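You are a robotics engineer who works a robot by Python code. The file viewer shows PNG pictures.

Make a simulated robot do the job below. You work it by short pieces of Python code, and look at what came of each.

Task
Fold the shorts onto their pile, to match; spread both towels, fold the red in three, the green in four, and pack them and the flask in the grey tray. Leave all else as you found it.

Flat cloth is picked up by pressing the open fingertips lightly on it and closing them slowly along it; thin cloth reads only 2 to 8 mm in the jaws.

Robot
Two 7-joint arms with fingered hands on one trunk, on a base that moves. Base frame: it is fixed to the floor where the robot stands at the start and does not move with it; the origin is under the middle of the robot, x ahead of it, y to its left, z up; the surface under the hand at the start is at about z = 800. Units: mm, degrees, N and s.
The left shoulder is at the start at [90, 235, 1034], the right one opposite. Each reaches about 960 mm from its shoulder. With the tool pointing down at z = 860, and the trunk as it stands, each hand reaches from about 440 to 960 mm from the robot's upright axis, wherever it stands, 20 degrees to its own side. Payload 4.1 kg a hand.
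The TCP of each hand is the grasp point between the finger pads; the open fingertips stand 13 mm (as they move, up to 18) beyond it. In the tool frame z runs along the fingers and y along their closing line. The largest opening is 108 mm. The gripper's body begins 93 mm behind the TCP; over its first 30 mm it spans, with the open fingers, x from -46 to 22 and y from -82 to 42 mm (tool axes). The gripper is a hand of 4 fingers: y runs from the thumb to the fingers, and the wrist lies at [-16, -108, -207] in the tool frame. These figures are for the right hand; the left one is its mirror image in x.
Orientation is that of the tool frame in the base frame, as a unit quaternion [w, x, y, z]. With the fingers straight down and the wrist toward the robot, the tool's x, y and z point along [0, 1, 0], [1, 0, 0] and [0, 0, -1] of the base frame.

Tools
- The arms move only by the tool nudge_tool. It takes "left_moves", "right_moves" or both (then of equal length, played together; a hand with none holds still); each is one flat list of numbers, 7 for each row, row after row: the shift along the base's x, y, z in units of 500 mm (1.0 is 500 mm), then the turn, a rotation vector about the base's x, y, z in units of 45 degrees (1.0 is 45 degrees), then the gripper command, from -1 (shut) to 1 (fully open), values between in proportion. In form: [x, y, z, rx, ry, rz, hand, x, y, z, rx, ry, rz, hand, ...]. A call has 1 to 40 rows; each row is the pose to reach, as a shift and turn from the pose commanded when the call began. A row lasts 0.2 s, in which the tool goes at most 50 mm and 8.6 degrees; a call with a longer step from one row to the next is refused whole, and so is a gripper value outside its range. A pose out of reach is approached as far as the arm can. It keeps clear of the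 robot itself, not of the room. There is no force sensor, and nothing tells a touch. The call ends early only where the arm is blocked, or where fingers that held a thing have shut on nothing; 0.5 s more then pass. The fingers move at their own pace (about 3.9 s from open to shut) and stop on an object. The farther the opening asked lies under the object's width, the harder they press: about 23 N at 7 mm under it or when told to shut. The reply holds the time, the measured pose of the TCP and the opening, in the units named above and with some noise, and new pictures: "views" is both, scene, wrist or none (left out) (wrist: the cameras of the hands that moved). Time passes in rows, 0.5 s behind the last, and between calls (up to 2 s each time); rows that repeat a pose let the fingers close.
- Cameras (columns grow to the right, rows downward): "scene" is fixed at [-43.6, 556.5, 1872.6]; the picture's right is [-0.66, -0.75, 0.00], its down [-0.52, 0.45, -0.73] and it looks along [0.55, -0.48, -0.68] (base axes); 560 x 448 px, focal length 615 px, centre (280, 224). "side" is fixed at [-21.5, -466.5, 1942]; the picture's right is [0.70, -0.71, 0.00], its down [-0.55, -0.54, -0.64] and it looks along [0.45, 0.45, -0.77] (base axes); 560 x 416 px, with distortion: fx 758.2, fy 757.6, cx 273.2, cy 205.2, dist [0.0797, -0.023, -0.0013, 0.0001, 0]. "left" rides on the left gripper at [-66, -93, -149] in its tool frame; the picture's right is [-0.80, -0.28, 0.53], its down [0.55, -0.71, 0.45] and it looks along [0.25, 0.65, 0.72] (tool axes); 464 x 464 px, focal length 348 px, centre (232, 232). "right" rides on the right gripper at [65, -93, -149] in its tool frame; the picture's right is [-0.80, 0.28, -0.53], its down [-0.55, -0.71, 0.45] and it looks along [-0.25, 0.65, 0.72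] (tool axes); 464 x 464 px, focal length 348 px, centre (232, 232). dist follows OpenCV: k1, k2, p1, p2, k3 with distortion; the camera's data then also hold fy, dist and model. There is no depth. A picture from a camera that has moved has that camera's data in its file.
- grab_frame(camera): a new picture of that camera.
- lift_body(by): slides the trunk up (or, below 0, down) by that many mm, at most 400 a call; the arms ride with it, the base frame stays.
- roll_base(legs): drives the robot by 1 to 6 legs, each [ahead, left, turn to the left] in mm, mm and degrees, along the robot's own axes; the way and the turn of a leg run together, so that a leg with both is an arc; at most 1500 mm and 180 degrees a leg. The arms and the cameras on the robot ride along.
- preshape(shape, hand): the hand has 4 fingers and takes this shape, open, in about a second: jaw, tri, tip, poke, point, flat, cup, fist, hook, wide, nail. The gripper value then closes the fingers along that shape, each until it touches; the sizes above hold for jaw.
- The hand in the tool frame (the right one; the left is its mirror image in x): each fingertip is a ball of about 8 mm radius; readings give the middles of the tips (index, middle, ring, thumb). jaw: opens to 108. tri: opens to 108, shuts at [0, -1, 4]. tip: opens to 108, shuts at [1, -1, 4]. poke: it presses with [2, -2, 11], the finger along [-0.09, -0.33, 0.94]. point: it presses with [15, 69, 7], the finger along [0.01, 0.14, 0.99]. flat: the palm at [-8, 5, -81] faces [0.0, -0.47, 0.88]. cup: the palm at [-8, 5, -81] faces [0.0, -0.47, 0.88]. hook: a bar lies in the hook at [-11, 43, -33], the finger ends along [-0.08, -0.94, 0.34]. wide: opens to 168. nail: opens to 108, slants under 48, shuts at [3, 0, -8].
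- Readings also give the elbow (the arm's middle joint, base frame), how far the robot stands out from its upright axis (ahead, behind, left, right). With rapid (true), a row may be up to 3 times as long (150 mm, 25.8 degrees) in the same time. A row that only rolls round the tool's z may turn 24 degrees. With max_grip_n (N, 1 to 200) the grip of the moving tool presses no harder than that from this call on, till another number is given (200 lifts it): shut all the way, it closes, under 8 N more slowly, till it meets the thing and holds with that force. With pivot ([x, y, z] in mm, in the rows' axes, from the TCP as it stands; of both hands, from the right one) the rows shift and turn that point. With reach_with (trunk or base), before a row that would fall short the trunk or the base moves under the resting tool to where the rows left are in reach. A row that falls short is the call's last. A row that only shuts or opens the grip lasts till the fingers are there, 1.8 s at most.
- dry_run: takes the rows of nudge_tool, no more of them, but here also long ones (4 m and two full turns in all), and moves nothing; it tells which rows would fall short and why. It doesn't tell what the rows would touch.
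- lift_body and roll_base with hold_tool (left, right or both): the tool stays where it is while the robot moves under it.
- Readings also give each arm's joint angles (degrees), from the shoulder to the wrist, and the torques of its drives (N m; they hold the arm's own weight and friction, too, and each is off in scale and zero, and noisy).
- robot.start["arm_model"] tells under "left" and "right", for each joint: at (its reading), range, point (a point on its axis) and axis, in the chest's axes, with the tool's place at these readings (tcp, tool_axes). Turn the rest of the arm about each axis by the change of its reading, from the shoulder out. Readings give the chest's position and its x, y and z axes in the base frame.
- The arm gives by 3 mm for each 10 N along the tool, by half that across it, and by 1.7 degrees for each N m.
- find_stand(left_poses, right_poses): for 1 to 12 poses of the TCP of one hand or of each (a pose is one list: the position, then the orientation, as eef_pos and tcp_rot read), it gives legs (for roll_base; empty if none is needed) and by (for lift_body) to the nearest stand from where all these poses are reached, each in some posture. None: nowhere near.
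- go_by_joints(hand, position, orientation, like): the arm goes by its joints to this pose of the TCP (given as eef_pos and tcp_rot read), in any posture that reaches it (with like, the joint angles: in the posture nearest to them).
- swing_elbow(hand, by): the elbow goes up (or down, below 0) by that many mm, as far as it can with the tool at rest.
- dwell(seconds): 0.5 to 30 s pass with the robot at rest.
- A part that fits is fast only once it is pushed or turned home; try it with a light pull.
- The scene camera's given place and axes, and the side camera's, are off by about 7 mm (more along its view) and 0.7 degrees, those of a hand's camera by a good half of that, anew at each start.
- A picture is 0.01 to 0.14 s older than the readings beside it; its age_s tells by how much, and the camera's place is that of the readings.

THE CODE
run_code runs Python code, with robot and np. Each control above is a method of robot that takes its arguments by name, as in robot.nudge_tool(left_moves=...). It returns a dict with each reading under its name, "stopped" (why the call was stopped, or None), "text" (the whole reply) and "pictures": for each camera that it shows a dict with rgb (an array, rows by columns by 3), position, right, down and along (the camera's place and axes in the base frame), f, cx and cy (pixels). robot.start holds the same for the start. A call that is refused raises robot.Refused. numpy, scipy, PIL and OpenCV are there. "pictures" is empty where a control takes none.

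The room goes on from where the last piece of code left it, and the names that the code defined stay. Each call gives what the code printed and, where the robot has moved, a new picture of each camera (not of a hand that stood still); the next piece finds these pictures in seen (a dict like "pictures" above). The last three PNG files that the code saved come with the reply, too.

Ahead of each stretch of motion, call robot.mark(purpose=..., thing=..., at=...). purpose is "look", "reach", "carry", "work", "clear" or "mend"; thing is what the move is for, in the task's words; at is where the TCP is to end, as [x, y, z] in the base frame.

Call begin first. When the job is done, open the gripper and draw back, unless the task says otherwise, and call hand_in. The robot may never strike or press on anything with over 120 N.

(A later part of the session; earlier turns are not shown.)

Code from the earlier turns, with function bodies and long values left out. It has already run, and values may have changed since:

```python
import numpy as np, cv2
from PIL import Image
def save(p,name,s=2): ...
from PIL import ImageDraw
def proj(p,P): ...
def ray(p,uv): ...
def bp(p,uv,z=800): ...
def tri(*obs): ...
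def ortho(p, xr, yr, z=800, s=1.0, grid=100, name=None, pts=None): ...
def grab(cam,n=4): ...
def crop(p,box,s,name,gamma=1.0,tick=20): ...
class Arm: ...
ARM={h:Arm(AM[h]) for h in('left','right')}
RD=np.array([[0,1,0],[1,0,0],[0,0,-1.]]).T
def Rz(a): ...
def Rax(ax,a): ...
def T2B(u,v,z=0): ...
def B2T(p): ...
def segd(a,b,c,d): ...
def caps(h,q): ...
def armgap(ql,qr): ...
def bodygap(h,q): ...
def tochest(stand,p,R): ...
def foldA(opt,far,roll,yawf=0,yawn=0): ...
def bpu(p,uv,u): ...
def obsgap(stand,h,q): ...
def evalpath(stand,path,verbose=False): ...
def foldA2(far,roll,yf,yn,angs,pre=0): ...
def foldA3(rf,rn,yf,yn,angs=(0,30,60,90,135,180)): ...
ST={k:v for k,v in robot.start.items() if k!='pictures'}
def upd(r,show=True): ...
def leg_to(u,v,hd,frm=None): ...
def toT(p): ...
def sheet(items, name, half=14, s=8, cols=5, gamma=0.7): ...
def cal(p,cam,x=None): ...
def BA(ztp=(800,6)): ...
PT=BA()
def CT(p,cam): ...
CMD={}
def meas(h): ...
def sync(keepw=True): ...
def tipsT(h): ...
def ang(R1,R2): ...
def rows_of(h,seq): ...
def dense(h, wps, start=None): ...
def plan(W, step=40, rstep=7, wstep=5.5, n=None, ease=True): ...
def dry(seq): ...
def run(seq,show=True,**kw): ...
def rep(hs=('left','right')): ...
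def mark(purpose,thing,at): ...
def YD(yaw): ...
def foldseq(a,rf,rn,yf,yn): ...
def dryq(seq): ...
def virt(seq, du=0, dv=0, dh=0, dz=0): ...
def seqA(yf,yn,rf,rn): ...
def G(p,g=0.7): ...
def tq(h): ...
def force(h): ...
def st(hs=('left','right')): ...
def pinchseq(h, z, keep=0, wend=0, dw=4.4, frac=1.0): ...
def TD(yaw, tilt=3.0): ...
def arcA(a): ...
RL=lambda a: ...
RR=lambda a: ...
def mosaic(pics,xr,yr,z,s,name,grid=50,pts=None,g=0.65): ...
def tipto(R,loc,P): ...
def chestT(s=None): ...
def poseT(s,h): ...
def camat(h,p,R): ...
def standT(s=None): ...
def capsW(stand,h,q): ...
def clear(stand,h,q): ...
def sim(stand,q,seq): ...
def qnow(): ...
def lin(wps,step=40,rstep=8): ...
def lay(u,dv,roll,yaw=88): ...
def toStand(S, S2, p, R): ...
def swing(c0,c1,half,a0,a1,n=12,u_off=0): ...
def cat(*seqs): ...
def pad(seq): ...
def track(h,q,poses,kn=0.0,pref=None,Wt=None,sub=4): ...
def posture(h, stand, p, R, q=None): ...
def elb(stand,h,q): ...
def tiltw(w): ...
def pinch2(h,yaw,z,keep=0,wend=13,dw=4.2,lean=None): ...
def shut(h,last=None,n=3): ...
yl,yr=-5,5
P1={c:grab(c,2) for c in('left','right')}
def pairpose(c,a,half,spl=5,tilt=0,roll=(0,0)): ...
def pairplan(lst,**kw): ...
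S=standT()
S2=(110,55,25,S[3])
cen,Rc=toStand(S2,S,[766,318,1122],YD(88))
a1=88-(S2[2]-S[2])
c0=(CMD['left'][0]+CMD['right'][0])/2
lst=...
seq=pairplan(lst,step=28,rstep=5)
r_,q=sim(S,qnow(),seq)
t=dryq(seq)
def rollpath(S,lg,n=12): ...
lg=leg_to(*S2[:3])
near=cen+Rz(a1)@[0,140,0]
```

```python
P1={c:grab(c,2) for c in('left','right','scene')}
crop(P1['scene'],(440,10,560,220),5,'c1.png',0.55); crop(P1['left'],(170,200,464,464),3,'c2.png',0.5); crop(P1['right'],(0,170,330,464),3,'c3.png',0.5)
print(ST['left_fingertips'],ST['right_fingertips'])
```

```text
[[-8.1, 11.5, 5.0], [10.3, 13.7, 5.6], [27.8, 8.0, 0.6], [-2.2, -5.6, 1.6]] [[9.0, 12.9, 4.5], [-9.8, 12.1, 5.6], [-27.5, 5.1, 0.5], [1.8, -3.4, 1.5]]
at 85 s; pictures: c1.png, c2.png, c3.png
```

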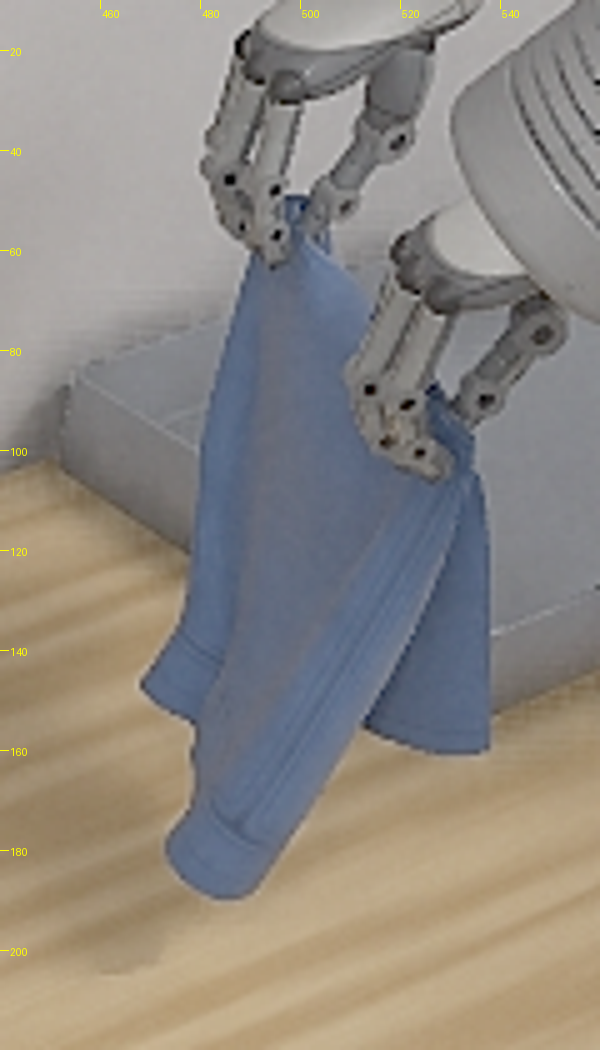

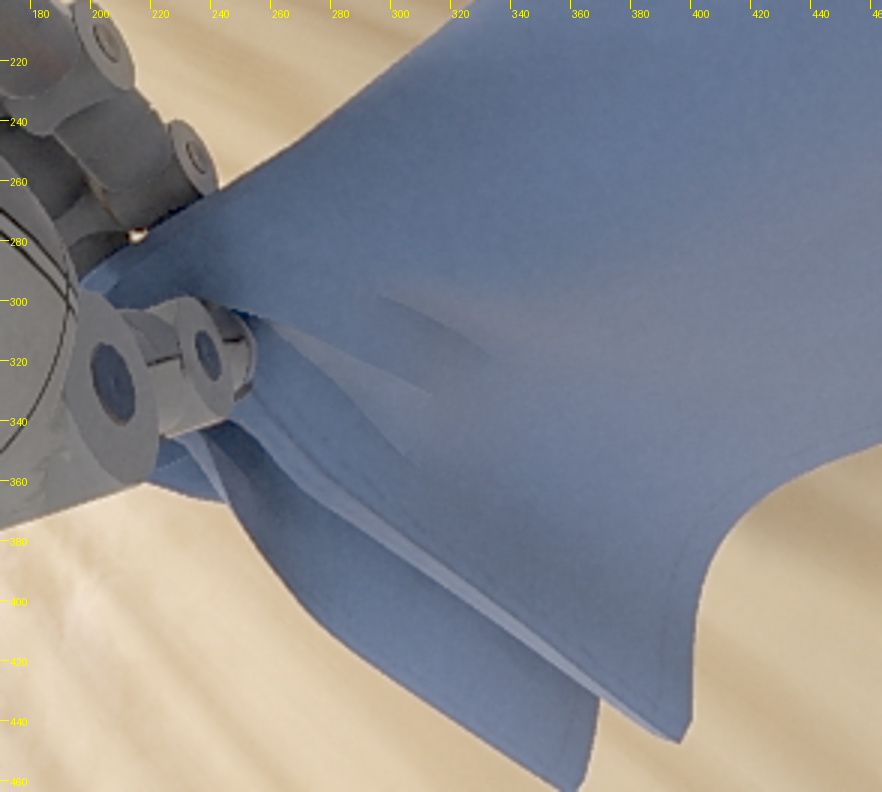

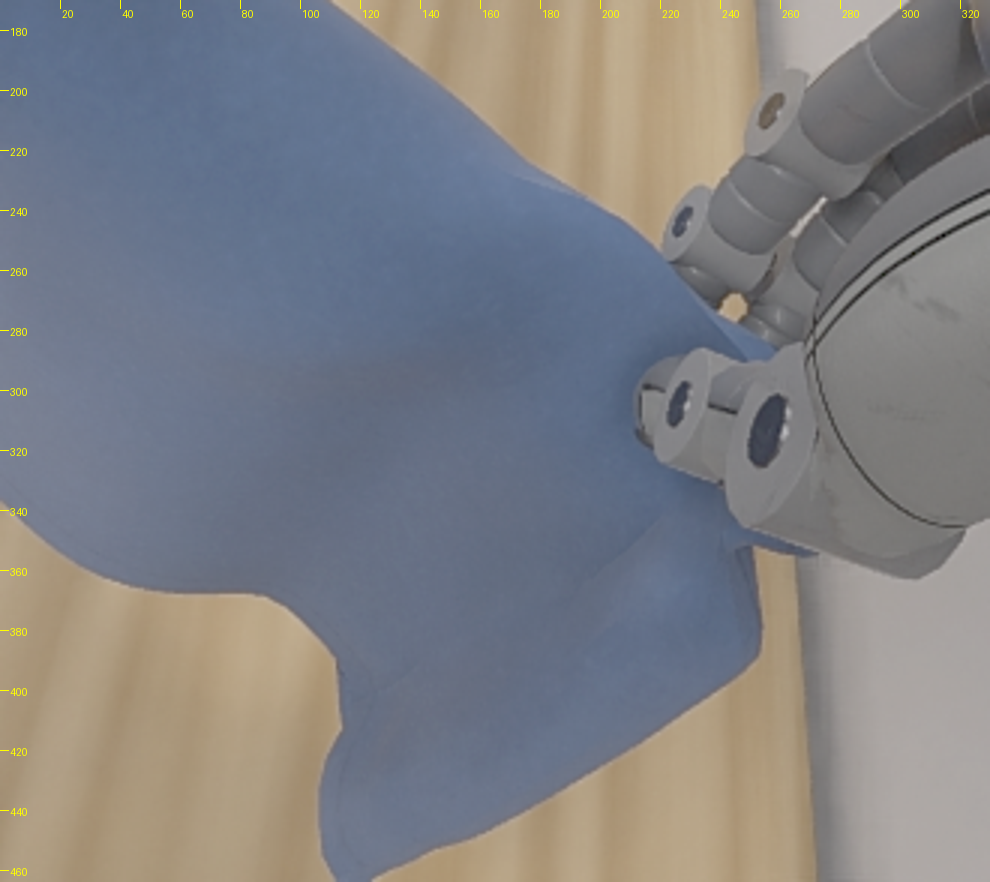

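```python
def resync():
    # after a base move the commanded poses ride along
    S_new=standT()
    for h in('left','right'):
        p,R=meas(h); CMD[h]=[p,R,CMD[h][2]]
r=upd(robot.roll_base(legs=[leg_to(110,55,25)]),False); print(r['stopped']); sync(); rep(); print(standT())
r=upd(robot.dwell(seconds=0.8),False); sync()
P1={c:grab(c,1) for c in('left','right','scene','side')}
crop(P1['scene'],(40,140,320,380),4,'c1.png',0.6); crop(P1['side'],(220,0,520,300),3.5,'c2.png',0.6)
```

```text
None
t 89.6 chest z 1180.5
  left [ 682.2  310.9 1121.8] err [0. 0. 0.] 0.0deg w 5.7 q [121.  30. -97. 100.  99. -99. 144.] elb [ 402.9  434.9 1412. ]
  right [ 871.5  301.8 1121.8] err [0. 0. 0.] 0.0deg w 5.7 q [ 88.  38. -52.  63.  99. -76. -25.] elb [ 674.2  -61.1 1239. ]
(np.float64(113.72851547579717), np.float64(56.5833435533052), 24.4, 1180.5)
at 92 s; pictures: scene, right, left, side, c1.png, c2.png
```

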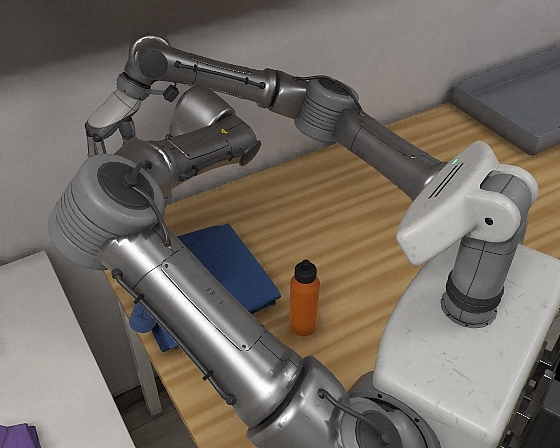

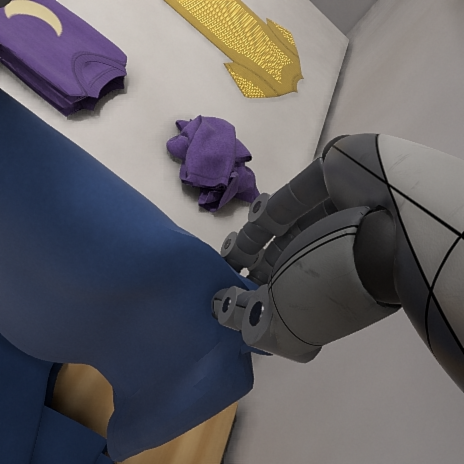

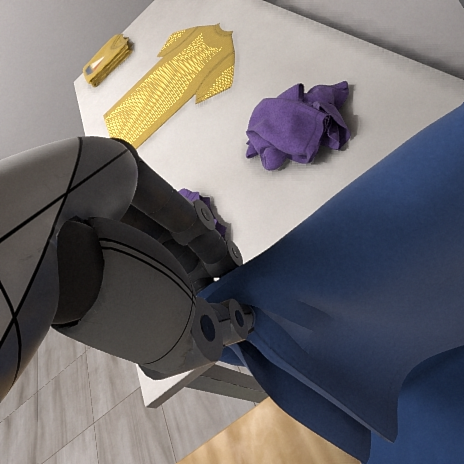

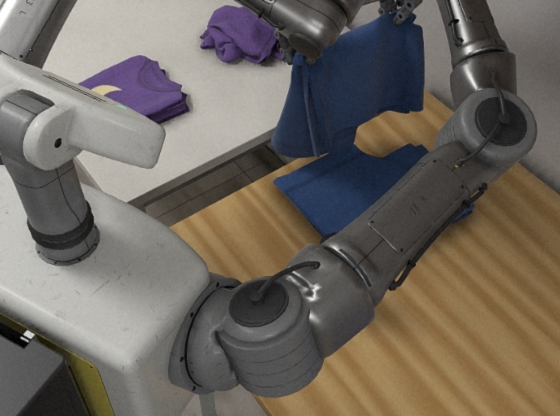

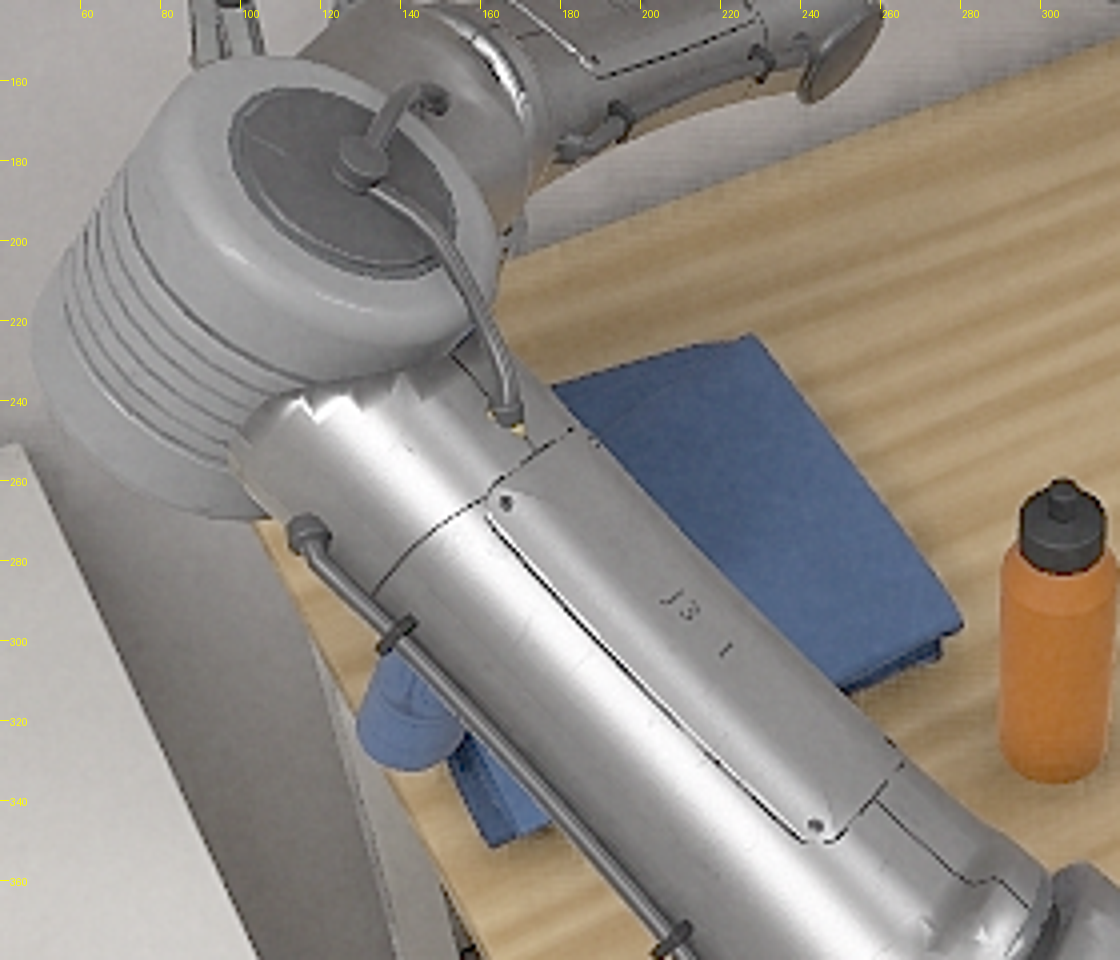

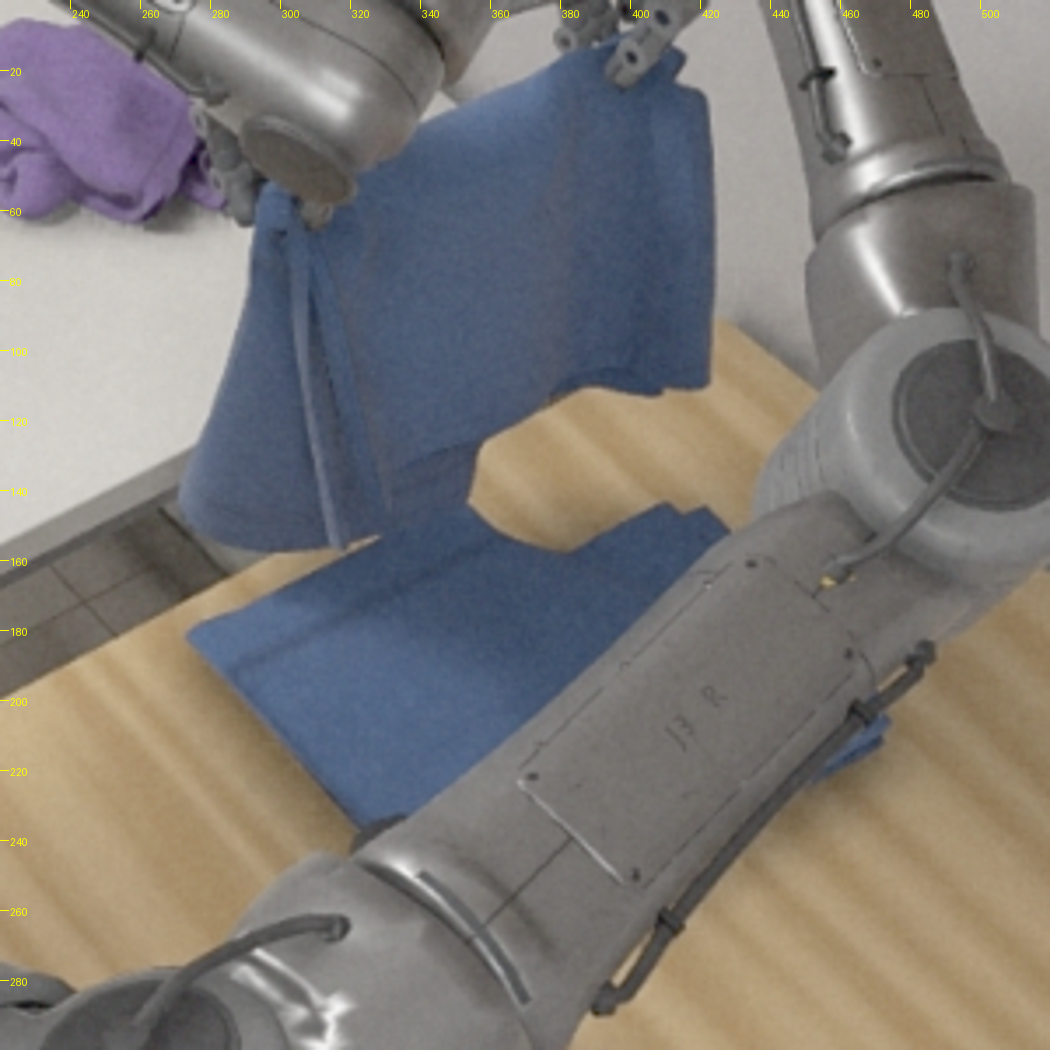

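```python
C={c:CT(P1[c],c) for c in P1}
print('hem in',tri((C['side'],(318,157)),(C['left'],(396,444))))
print('hem out',tri((C['side'],(409,112)),(C['right'],(120,462))))
print('hem out2',tri((C['side'],(422,109)),(C['right'],(120,462))))
print('fold end',tri((C['side'],(421,28)),(C['right'],(253,388))))
print('waist near',tri((C['side'],(280,153)),(C['scene'],(141,332))))
o,d=ray(C['side'],(354,142)); print([o+d*(z-o[2])/d[2] for z in (850,865,880)])
print(tipsT('left'),tipsT('right'))
```

```text
hem in (array([679.6, 254.5, 930.9]), [9.6, 9.6])
hem out (array([898.1, 242. , 934.1]), [15.1, 15.1])
hem out2 (array([905.4, 233.7, 942.8]), [2.9, 2.9])
fold end (array([ 908. ,  273.9, 1104.4]), [2.6, 2.6])
waist near (array([673. , 375.9, 850.4]), [2.8, 2.8])
[array([807.3, 310.6, 850. ]), array([797., 300., 865.]), array([786.7, 289.3, 880. ])]
[[ 691.9  321.5 1117.9]
 [ 674.1  325.5 1116.4]
 [ 655.7  322.5 1121.3]
 [ 683.7  305.  1120.3]] [[ 861.9  314.4 1116.8]
 [ 880.7  314.3 1115.7]
 [ 898.7  308.  1120.7]
 [ 869.8  298.4 1119.8]]
at 92 s; pictures: none, as the robot has not moved
```

```python
S=standT()
def lp(v,z,rl,rr):
    return ([668,v+4,z],Rax([1,0,0],rl)@TD(83,0),0),([857,v-4,z],Rax([1,0,0],rr)@TD(93,0),0)
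lst=[lp(*a) for a in((317,1060,0,0),(316,1016,0,0),(270,1011,4,5),(215,1003,8,10),(160,972,11,16),(112,920,14,22),(82,866,15,26))]
seq=pairplan(lst,step=18); r_,q=sim(S,qnow(),seq); t=dryq(seq); print(len(seq['left']),r_,t,elb(S,'left',q['left']))
if 'every' in t and r_['flask']>20:
    n=next(i for i,a in enumerate(seq['left']) if a[0][1]<200)
    rest={h:s[n:] for h,s in seq.items()}
    r=run({h:s[:n] for h,s in seq.items()})
    P1={c:grab(c,1) for c in('scene','side')}
    crop(P1['scene'],(40,140,320,380),4,'c1.png',0.6); crop(P1['side'],(220,0,520,300),3.5,'c2.png',0.6)
```

```text
24 {'err': 0, 'flask': 35, 'table': 111, 'shelf': 157, 'wall': 94, 'arms': 31, 'body': 171, 'ext': 684} left hand would fall short: row 19, 20, 21, 22, 23, 24 (row 19: the arm would meet the robot's body; short by 18.0 mm and 1.0 degrees; no clear postur [ 465.8  185.3 1192. ]
at 92 s; pictures: scene, side
```

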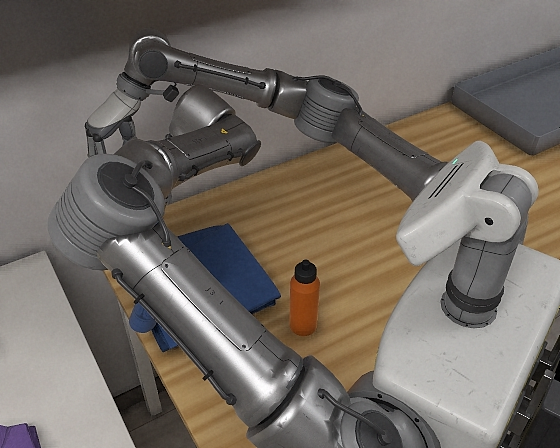

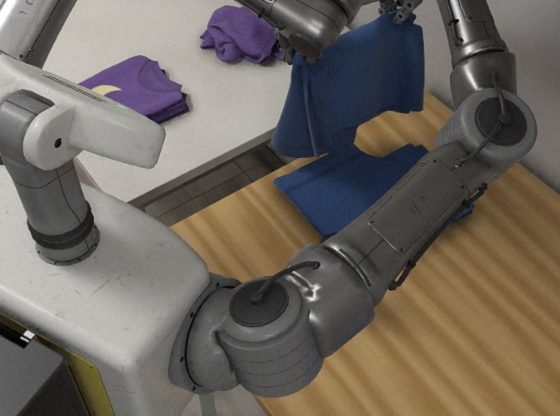

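```python
dry(seq); print(np.degrees(q['left']),np.degrees(q['right']))
def layseq(rl,rr,yl=83,yr=93):
    lst=[]
    for k,(v,z) in zip((0,0,.25,.45,.7,.9,1),((317,1060),(316,1016),(270,1011),(215,1003),(160,972),(112,920),(82,866))):
        lst.append((([668,v+4,z],Rax([1,0,0],rl*k)@TD(83+(yl-83)*k,0),0),([857,v-4,z],Rax([1,0,0],rr*k)@TD(93+(yr-93)*k,0),0)))
    return pairplan(lst,step=18)
for a in ((0,26),(0,0),(15,15),(15,0),(0,15,75,95),(10,20,70,95)): print(a,dryq(layseq(*a)))
for kw in (dict(dv=-60),dict(dv=-120),dict(dz=60),dict(dz=-60),dict(dh=-10),dict(dh=10),dict(du=-30)): print(kw,dryq(virt(layseq(12,22),**kw)))
```

```text
left hand would fall short: row 19, 20, 21, 22, 23, 24 (row 19: the arm would meet the robot's body; short by 18.0 mm and 1.0 degrees; no clear posture reaches the last pose from here; it does with the base -71.0 mm ahead and -71.0 to the left; it does with the tool turned by [-14.0, 4.0, 0.0] degrees about the base axes; with reach_with the robot looks for a place from which the rows are in reach)
left fingertips at the last pose, as now bent (base frame): [[684.0, -19.0, 865.0], [667.0, -13.0, 865.0], [648.0, -14.0, 868.0], [673.0, -35.0, 862.0]]
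right fingertips at the last pose, as now bent (base frame): [[850.0, -54.0, 867.0], [869.0, -58.0, 867.0], [886.0, -68.0, 869.0], [855.0, -72.0, 864.0]]
[ 103.9  -19.4 -105.1   64.6   90.7 -106.2  158.5] [ 37.   56.  -29.6  83.6 116.2 -55.8 -62.1]
(0, 26) every row is in reach
(0, 0) every row is in reach
(15, 15) left hand would fall short: row 18, 20, 21, 22, 23, 24 (row 18: the arm would meet the robot's body; short by 9.0 mm and 0.0 degrees; no clear posture
(15, 0) left hand would fall short: row 18, 20, 21, 22, 23, 24 (row 18: the arm would meet the robot's body; short by 9.0 mm and 0.0 degrees; no clear posture
(0, 15, 75, 95) every row is in reach
(10, 20, 70, 95) left hand would fall short: row 23 (row 23: the arm would meet the robot's body; short by 18.0 mm and 0.0 degrees; another posture of the arm reaches 
{'dv': -60} every row is in reach
{'dv': -120} right hand would fall short: row 1, 2, 3, 4, 5, 6 (row 1: the arm is stretched; short by 28.0 mm and 0.0 degrees; another posture of the arm reaches t
{'dz': 60} left hand would fall short: row 20, 21, 22, 23, 24 (row 20: the arm would meet the robot's body; short by 17.0 mm and 1.0 degrees; no clear posture re
{'dz': -60} left hand would fall short: row 20, 21, 22, 23, 24 (row 20: the arm would meet the robot's body; short by 18.0 mm and 1.0 degrees; no clear posture re
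{'dh': -10} every row is in reach
{'dh': 10} left hand would fall short: row 14, 15, 16, 17, 18, 19, 20, 21, 22, 23, 24 (row 14: the arm would meet the robot's body; short by 6.0 mm and 0.0 degre
{'du': -30} left hand would fall short: row 19, 20, 21, 22, 23, 24 (row 19: the arm would meet the robot's body; short by 17.0 mm and 1.0 degrees; no clear postur
at 92 s; pictures: scene, side
```

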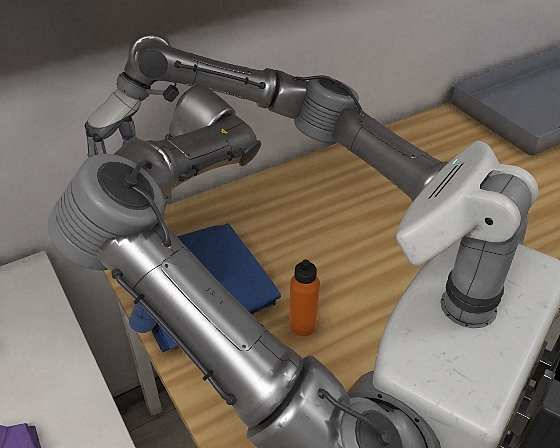

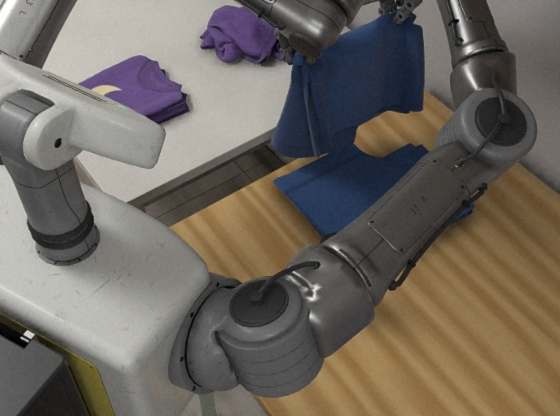

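```python
seq=layseq(0,24); r_,q=sim(S,qnow(),seq); print(r_)
n=next(i for i,a in enumerate(seq['left']) if a[0][1]<185)
rest={h:s[n:] for h,s in seq.items()}
r=run({h:s[:n] for h,s in seq.items()})
P1={c:grab(c,1) for c in('scene','side')}
crop(P1['scene'],(40,140,320,380),4,'c1.png',0.6); crop(P1['side'],(220,0,520,300),3.5,'c2.png',0.6)
```

```text
{'err': 0, 'flask': 36, 'table': 112, 'shelf': 157, 'wall': 94, 'arms': 31, 'body': 211, 'ext': 684}
t 95.4 chest z 1180.6
  left [668.  192.7 991.6] err [ 0.  -0.6 -0.6] 0.3deg w 5.7 q [114.  13. -98.  98.  96. -96. 160.] elb [ 462.5  353.9 1337. ]
  right [856.1 184.2 992.4] err [-0.9 -1.1  0.2] 0.1deg w 5.5 q [ 61.  56. -45.  91. 102. -58. -31.] elb [ 657.2 -232.5 1128. ]
at 96 s; pictures: scene, right, left, side, c1.png, c2.png
```

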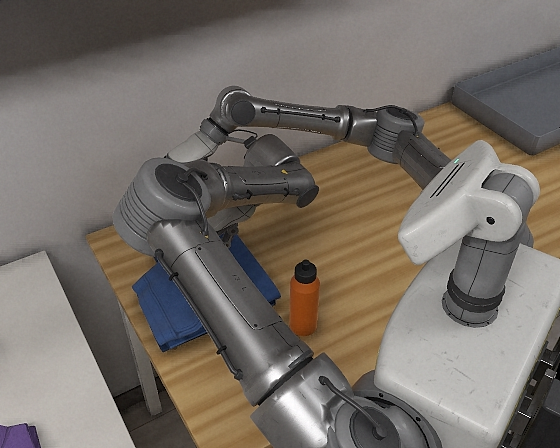

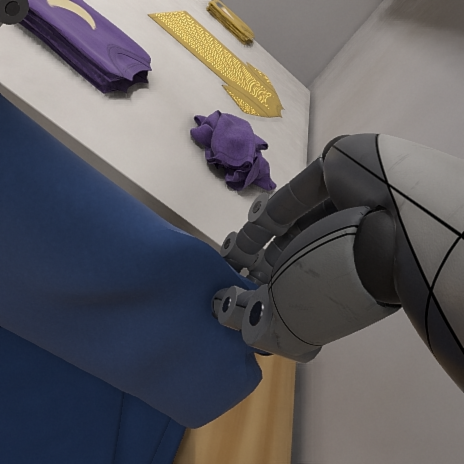

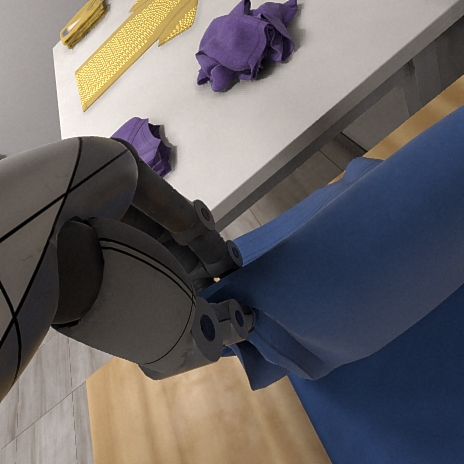

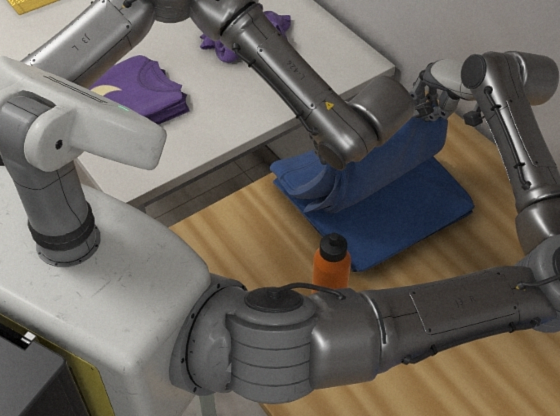

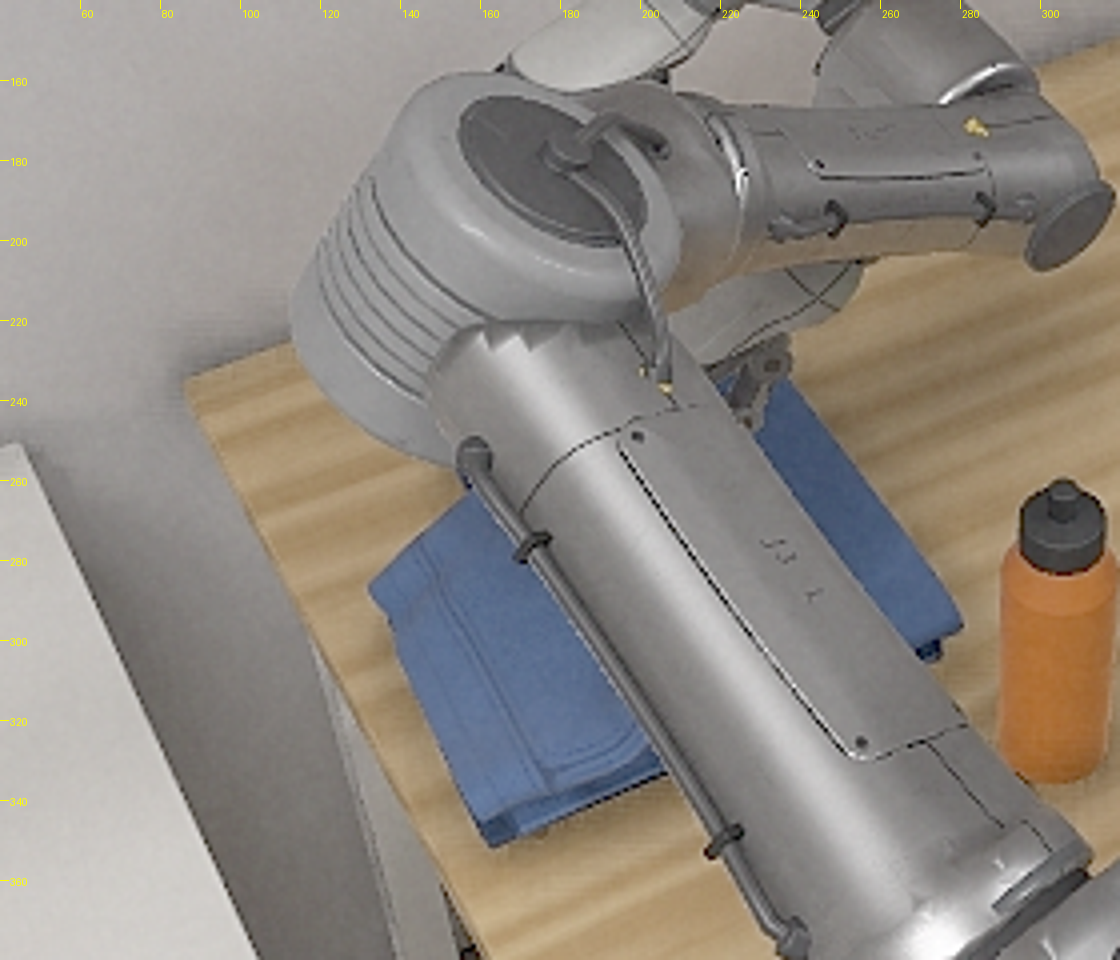

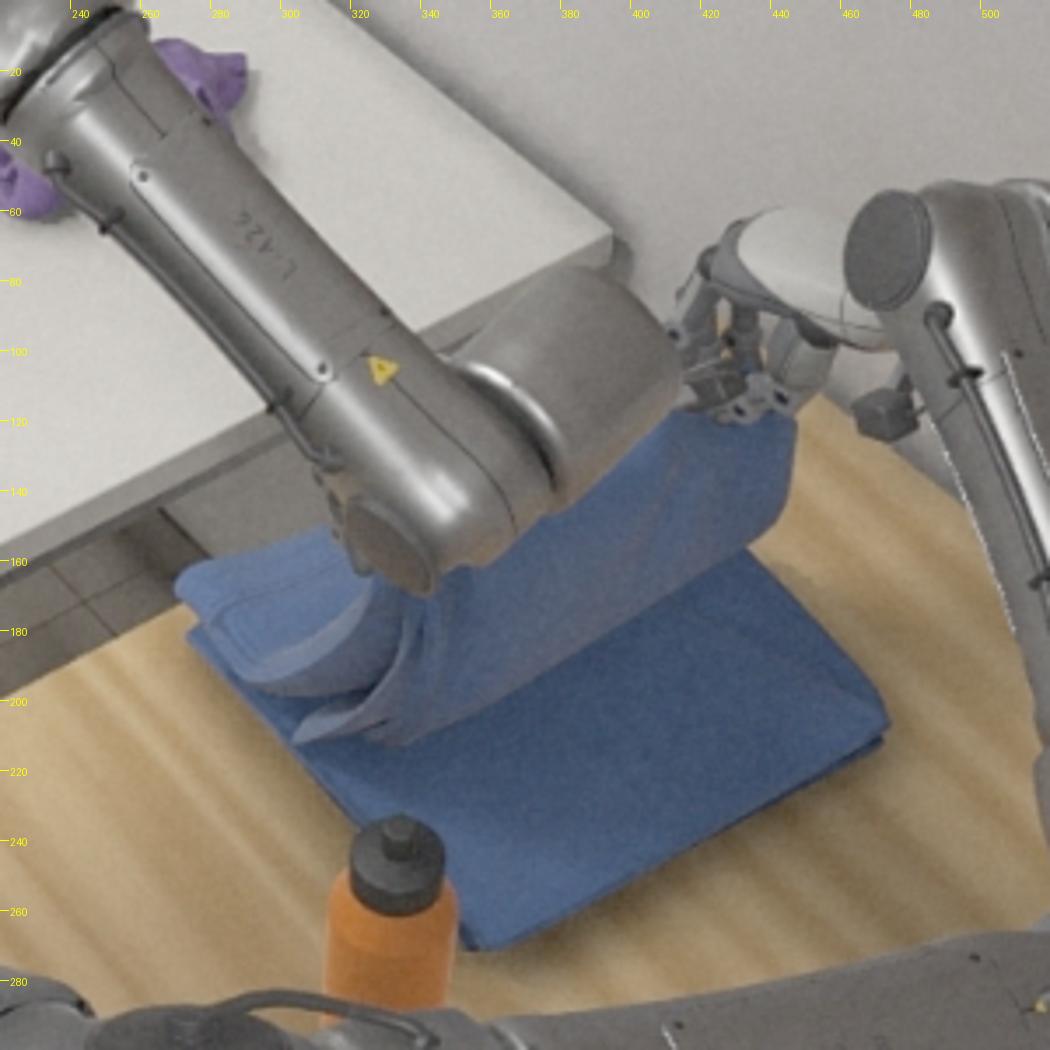

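```python
C={c:CT(P1[c],c) for c in P1}
X,e=tri((C['side'],(331,156)),(C['scene'],(308,196.5))); print(X,e)
c0,C0=chestT(); x,R,pts_,ax=ARM['left'].fk(qnow()['left']); Pw=pts_@C0.T+c0; Aw=ax@C0.T
print(Pw,Aw[5],(X-Pw[5])@Aw[5],X-Pw[5])
def drawcaps(p,h,name,q=None,S_=None,s=2):
    im=Image.fromarray(G(p)['rgb']).resize((p['rgb'].shape[1]*s,p['rgb'].shape[0]*s)); D=ImageDraw.Draw(im)
    for a,b,r in capsW(standT(),h,qnow()[h]):
        for t in np.linspace(0,1,4):
            P=a+(b-a)*t; u,v=proj(p,P)*s; rr=r*p['f']/((P-p['position'])@p['along'])*s; D.ellipse([u-rr,v-rr,u+rr,v+rr],outline=(0,255,0))
    im.save(name)
drawcaps(C['side'],'left','c1.png'); drawcaps(C['scene'],'left','c2.png')
r_,q=sim(S,qnow(),rest); 
for a,b,r in capsW(S,'left',q['left']): print(a,b,r)
```

```text
[ 535.3   72.4 1182.2] [1.3, 1.3]
[[ 114.9  233.6 1181.2]
 [ 106.4  300.6 1210.6]
 [ 210.9  323.9 1252.5]
 [ 465.7  352.  1336.6]
 [ 520.   265.6 1295.2]
 [ 635.    85.4 1200.5]
 [ 639.3  118.5 1156.8]] [-1.  -0.1 -0.2] 102.07784190375455 [-99.6 -12.9 -18.3]
[ 101.   304.9 1206.9] [ 480.5  247.1 1222.2] 60
[ 475.3  223.1 1260. ] [ 485.7  271.  1184.4] 58
[ 480.5  247.1 1222.2] [ 638.7  -19.5 1072.9] 48
[ 682.6  -14.2 1080.9] [ 594.7  -24.8 1065. ] 50
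[ 638.7  -19.5 1072.9] [ 646.8   28.2 1006. ] 42
[ 646.8   28.2 1006. ] [656.3  97.5 956. ] 40
[ 721.2  -14.2 1015. ] [ 687.4   -2.  1031. ] 22
at 96 s; pictures: c1.png, c2.png
```

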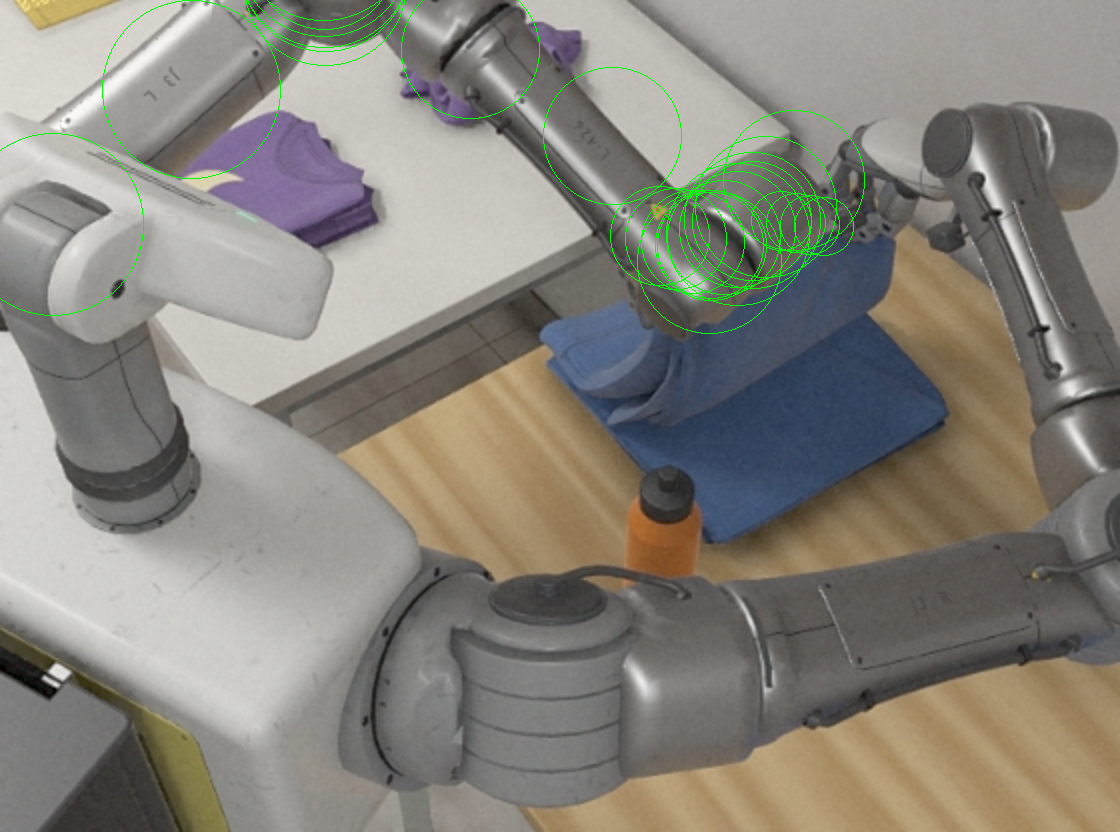

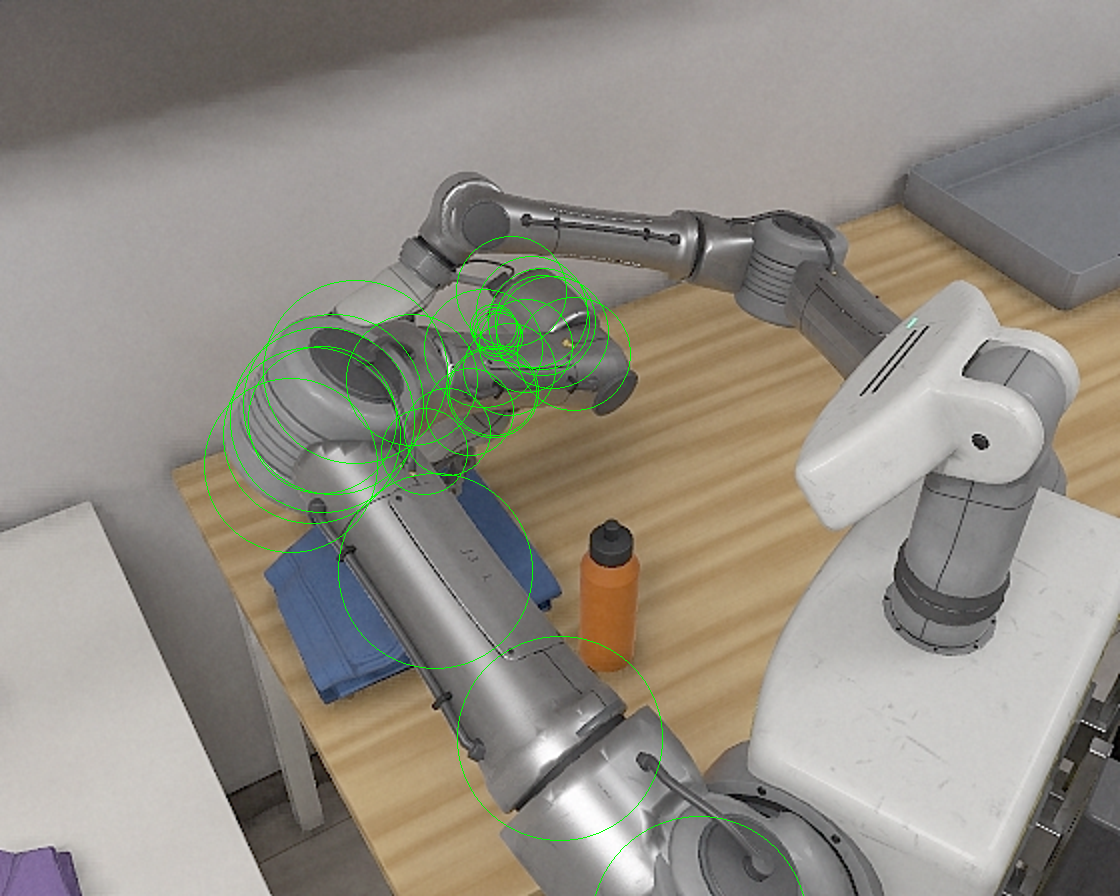

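```python
def caps(h,q):
    x,R,pts,ax=ARM[h].fk(q); sx=1 if h=='right' else -1; a6=-sx*ax[5]
    T=lambda v:x+R@(np.array(v,float)*[sx,1,1])
    return [(pts[1],pts[3],55),(pts[3]-25*ax[3],pts[3]+25*ax[3],60),(pts[3],pts[4],50),(pts[4],pts[5]+64*a6,38),(pts[5]-5*a6,pts[5]+72*a6,43),(pts[5],T([-14,-60,-140]),40),(T([-14,-60,-140]),T([-13,10,-90]),38),(T([65,-93,-149]),T([30,-85,-165]),22)]
def capsW(stand,h,q):
    ur,vr,hd,cz=stand; M=Rz(hd); W=lambda p:M@(p+[4,0,0])+[ur,vr,cz]
    return [(W(a),W(b),r) for a,b,r in caps(h,q)]
r_,q=sim(S,qnow(),rest); t=dryq(rest); print(r_,t)
if 'every' in t and r_['flask']>20:
    r=run(rest)
    P1={c:grab(c,2) for c in('scene','side','left','right')}
    crop(P1['scene'],(100,180,340,380),4,'c1.png',0.6); crop(P1['side'],(250,100,520,300),4,'c2.png',0.6)
```

```text
{'err': 0, 'flask': 38, 'table': 114, 'shelf': 310, 'wall': 148, 'arms': 46, 'body': 191, 'ext': 642} every row is in reach
t 99.1 chest z 1180.5
  left [667.7  85.7 866.4] err [-0.3 -0.3  0.4] 0.4deg w 5.7 q [  99.   -7.  -95.   80.   84. -102.  164.] elb [ 486.5  267.7 1196. ]
  right [856.6  77.4 866.5] err [-0.4 -0.6  0.5] 0.4deg w 4.4 q [ 38.  59. -33.  87. 116. -53. -59.] elb [ 599.4 -309.5 1048. ]
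at 99 s; pictures: scene, right, left, side, c1.png, c2.png
```

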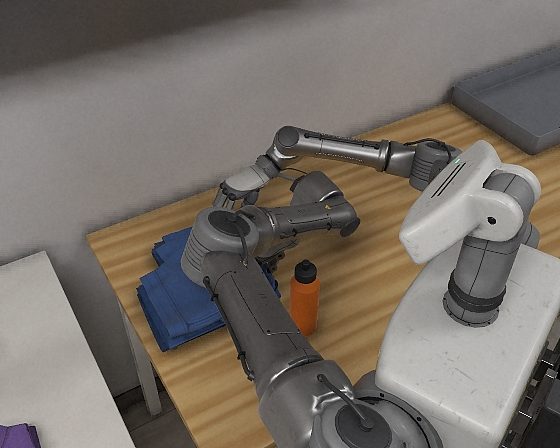

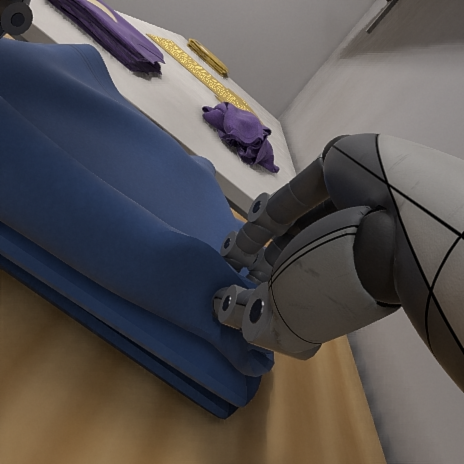

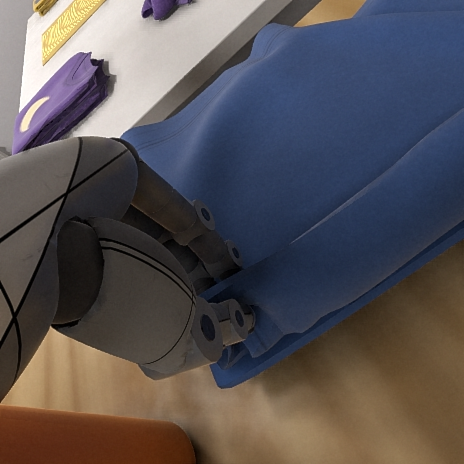

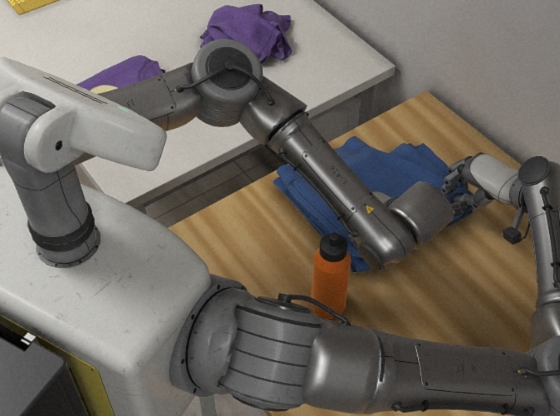

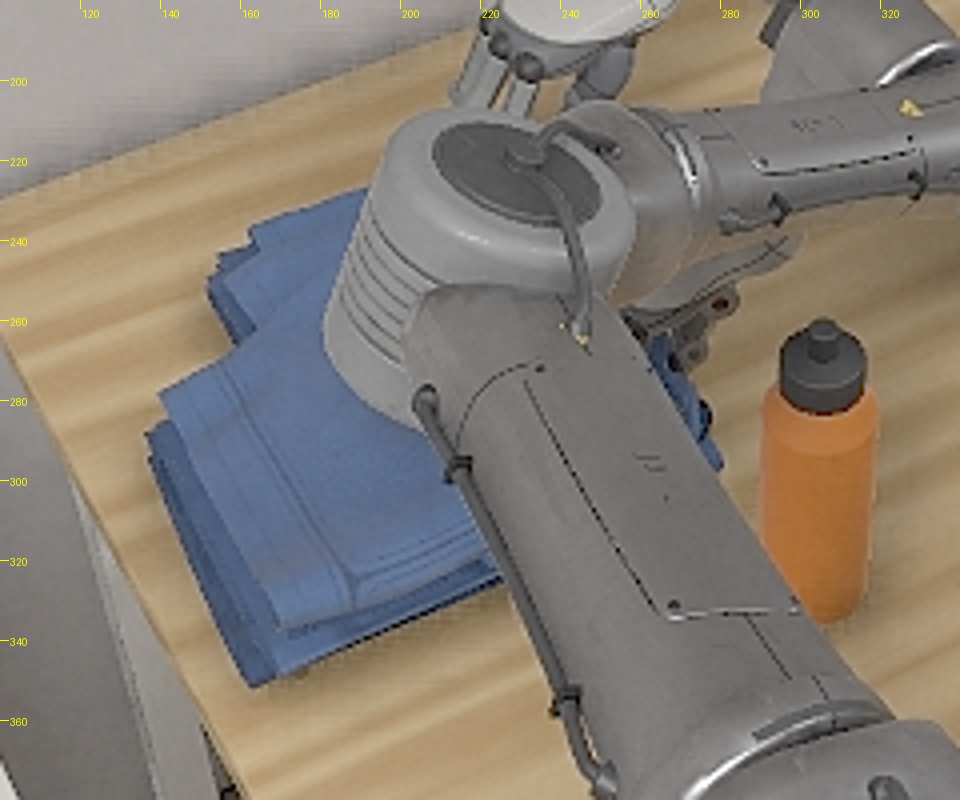

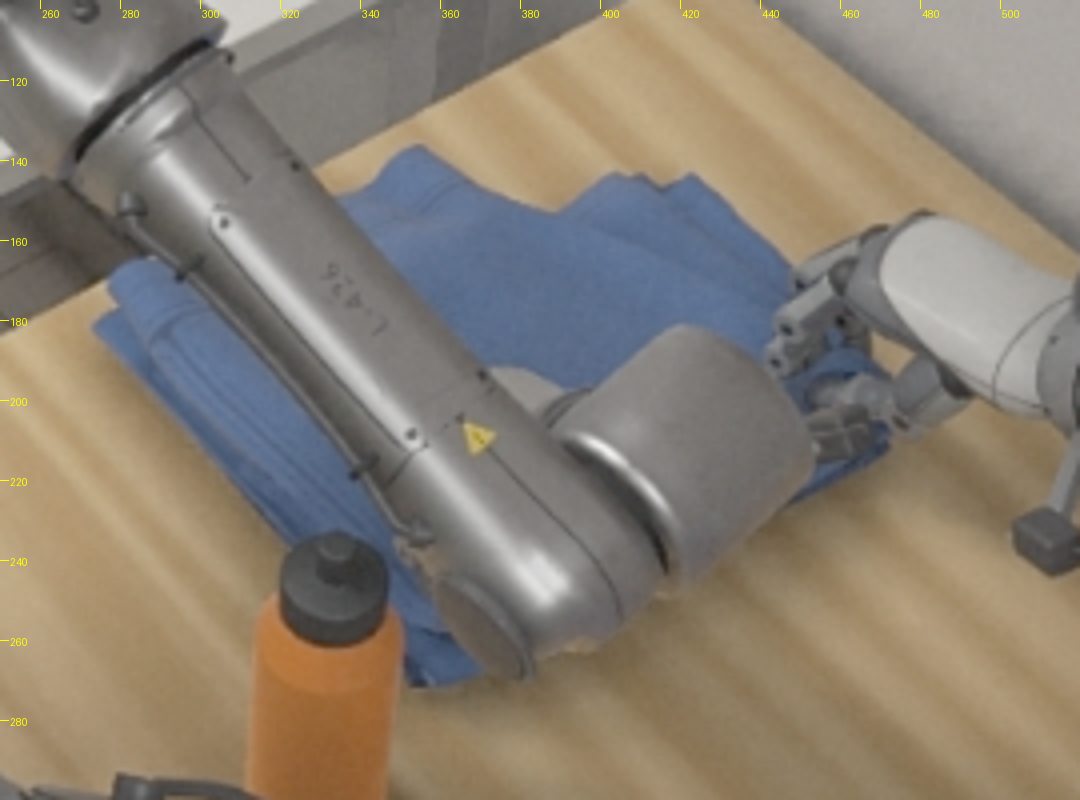

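```python
mark('clear','shorts',[700,150,1080])
Rl,Rr=CMD['left'][1],CMD['right'][1]
s1=plan({'left':[([667,83,857],Rl,0)],'right':[([857,75,855],Rr,0)]},step=6)
s2={'left':[(np.array([667,83-min(w,44)/2*.8,857.]),Rl,w) for w in(8,14,20,26,32,38,44,50,50,50,50)],'right':[(np.array([857,75-min(w,44)/2*.8,855.+w*.15]),Rr,w) for w in(8,14,20,26,32,38,44,50,50,50,50)]}
seq=cat(s1,s2); t=dryq(seq); print(t)
if 'every' in t:
    r=run(seq)
    seq=plan({'left':[([672,72,920],Rl,56),([690,110,1060],YD(70),66)],'right':[([855,50,925],Rax([1,0,0],15)@YD(90),56),([800,-90,1060],YD(62),66)]})
    r_,q=sim(S,qnow(),seq); t=dryq(seq); print(r_,t)
    if 'every' in t and r_['flask']>20: r=run(seq)
P1={c:grab(c,3) for c in('scene','side','left','right')}
crop(P1['scene'],(100,180,340,380),4,'c1.png',0.6); crop(P1['side'],(250,100,520,300),4,'c2.png',0.6)
mosaic([('left',P1['left']),('right',P1['right'])],(560,1000),(0,400),840,1.7,'o1.png',pts=[B2T(PT[k]) for k in('pWn','pWf','pH1','pFf')]+[[630,76]])
```

```text
every row is in reach
t 102.6 chest z 1178.2
  left [666.8  65.3 856.8] err [-0.2 -0.1 -0.2] 0.3deg w 49.6 q [  97.  -10.  -94.   77.   83. -103.  164.] elb [ 483.5  249.9 1180. ]
  right [857.5  57.2 862.8] err [ 0.5 -0.2  0.3] 0.4deg w 49.6 q [ 37.  60. -32.  87. 117. -54. -61.] elb [ 593.1 -319.7 1046. ]
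{'err': 0, 'flask': 40, 'table': 129, 'shelf': 227, 'wall': 152, 'arms': 33, 'body': 195, 'ext': 649} every row is in reach
t 104.8 chest z 1180.7
  left [ 690.   109.5 1059.5] err [ 0.  -0.5 -0.5] 0.2deg w 65.5 q [120.   7. -91.  89.  96. -98. 147.] elb [ 457.2  297.2 1360. ]
  right [ 799.7  -90.3 1060. ] err [-0.3 -0.3 -0. ] 0.4deg w 65.3 q [ 45.  98. -37. 119. 104. -53.  -2.] elb [ 511.  -432.3 1262. ]
at 105 s; pictures: scene, right, left, side, c1.png, c2.png, o1.png
```

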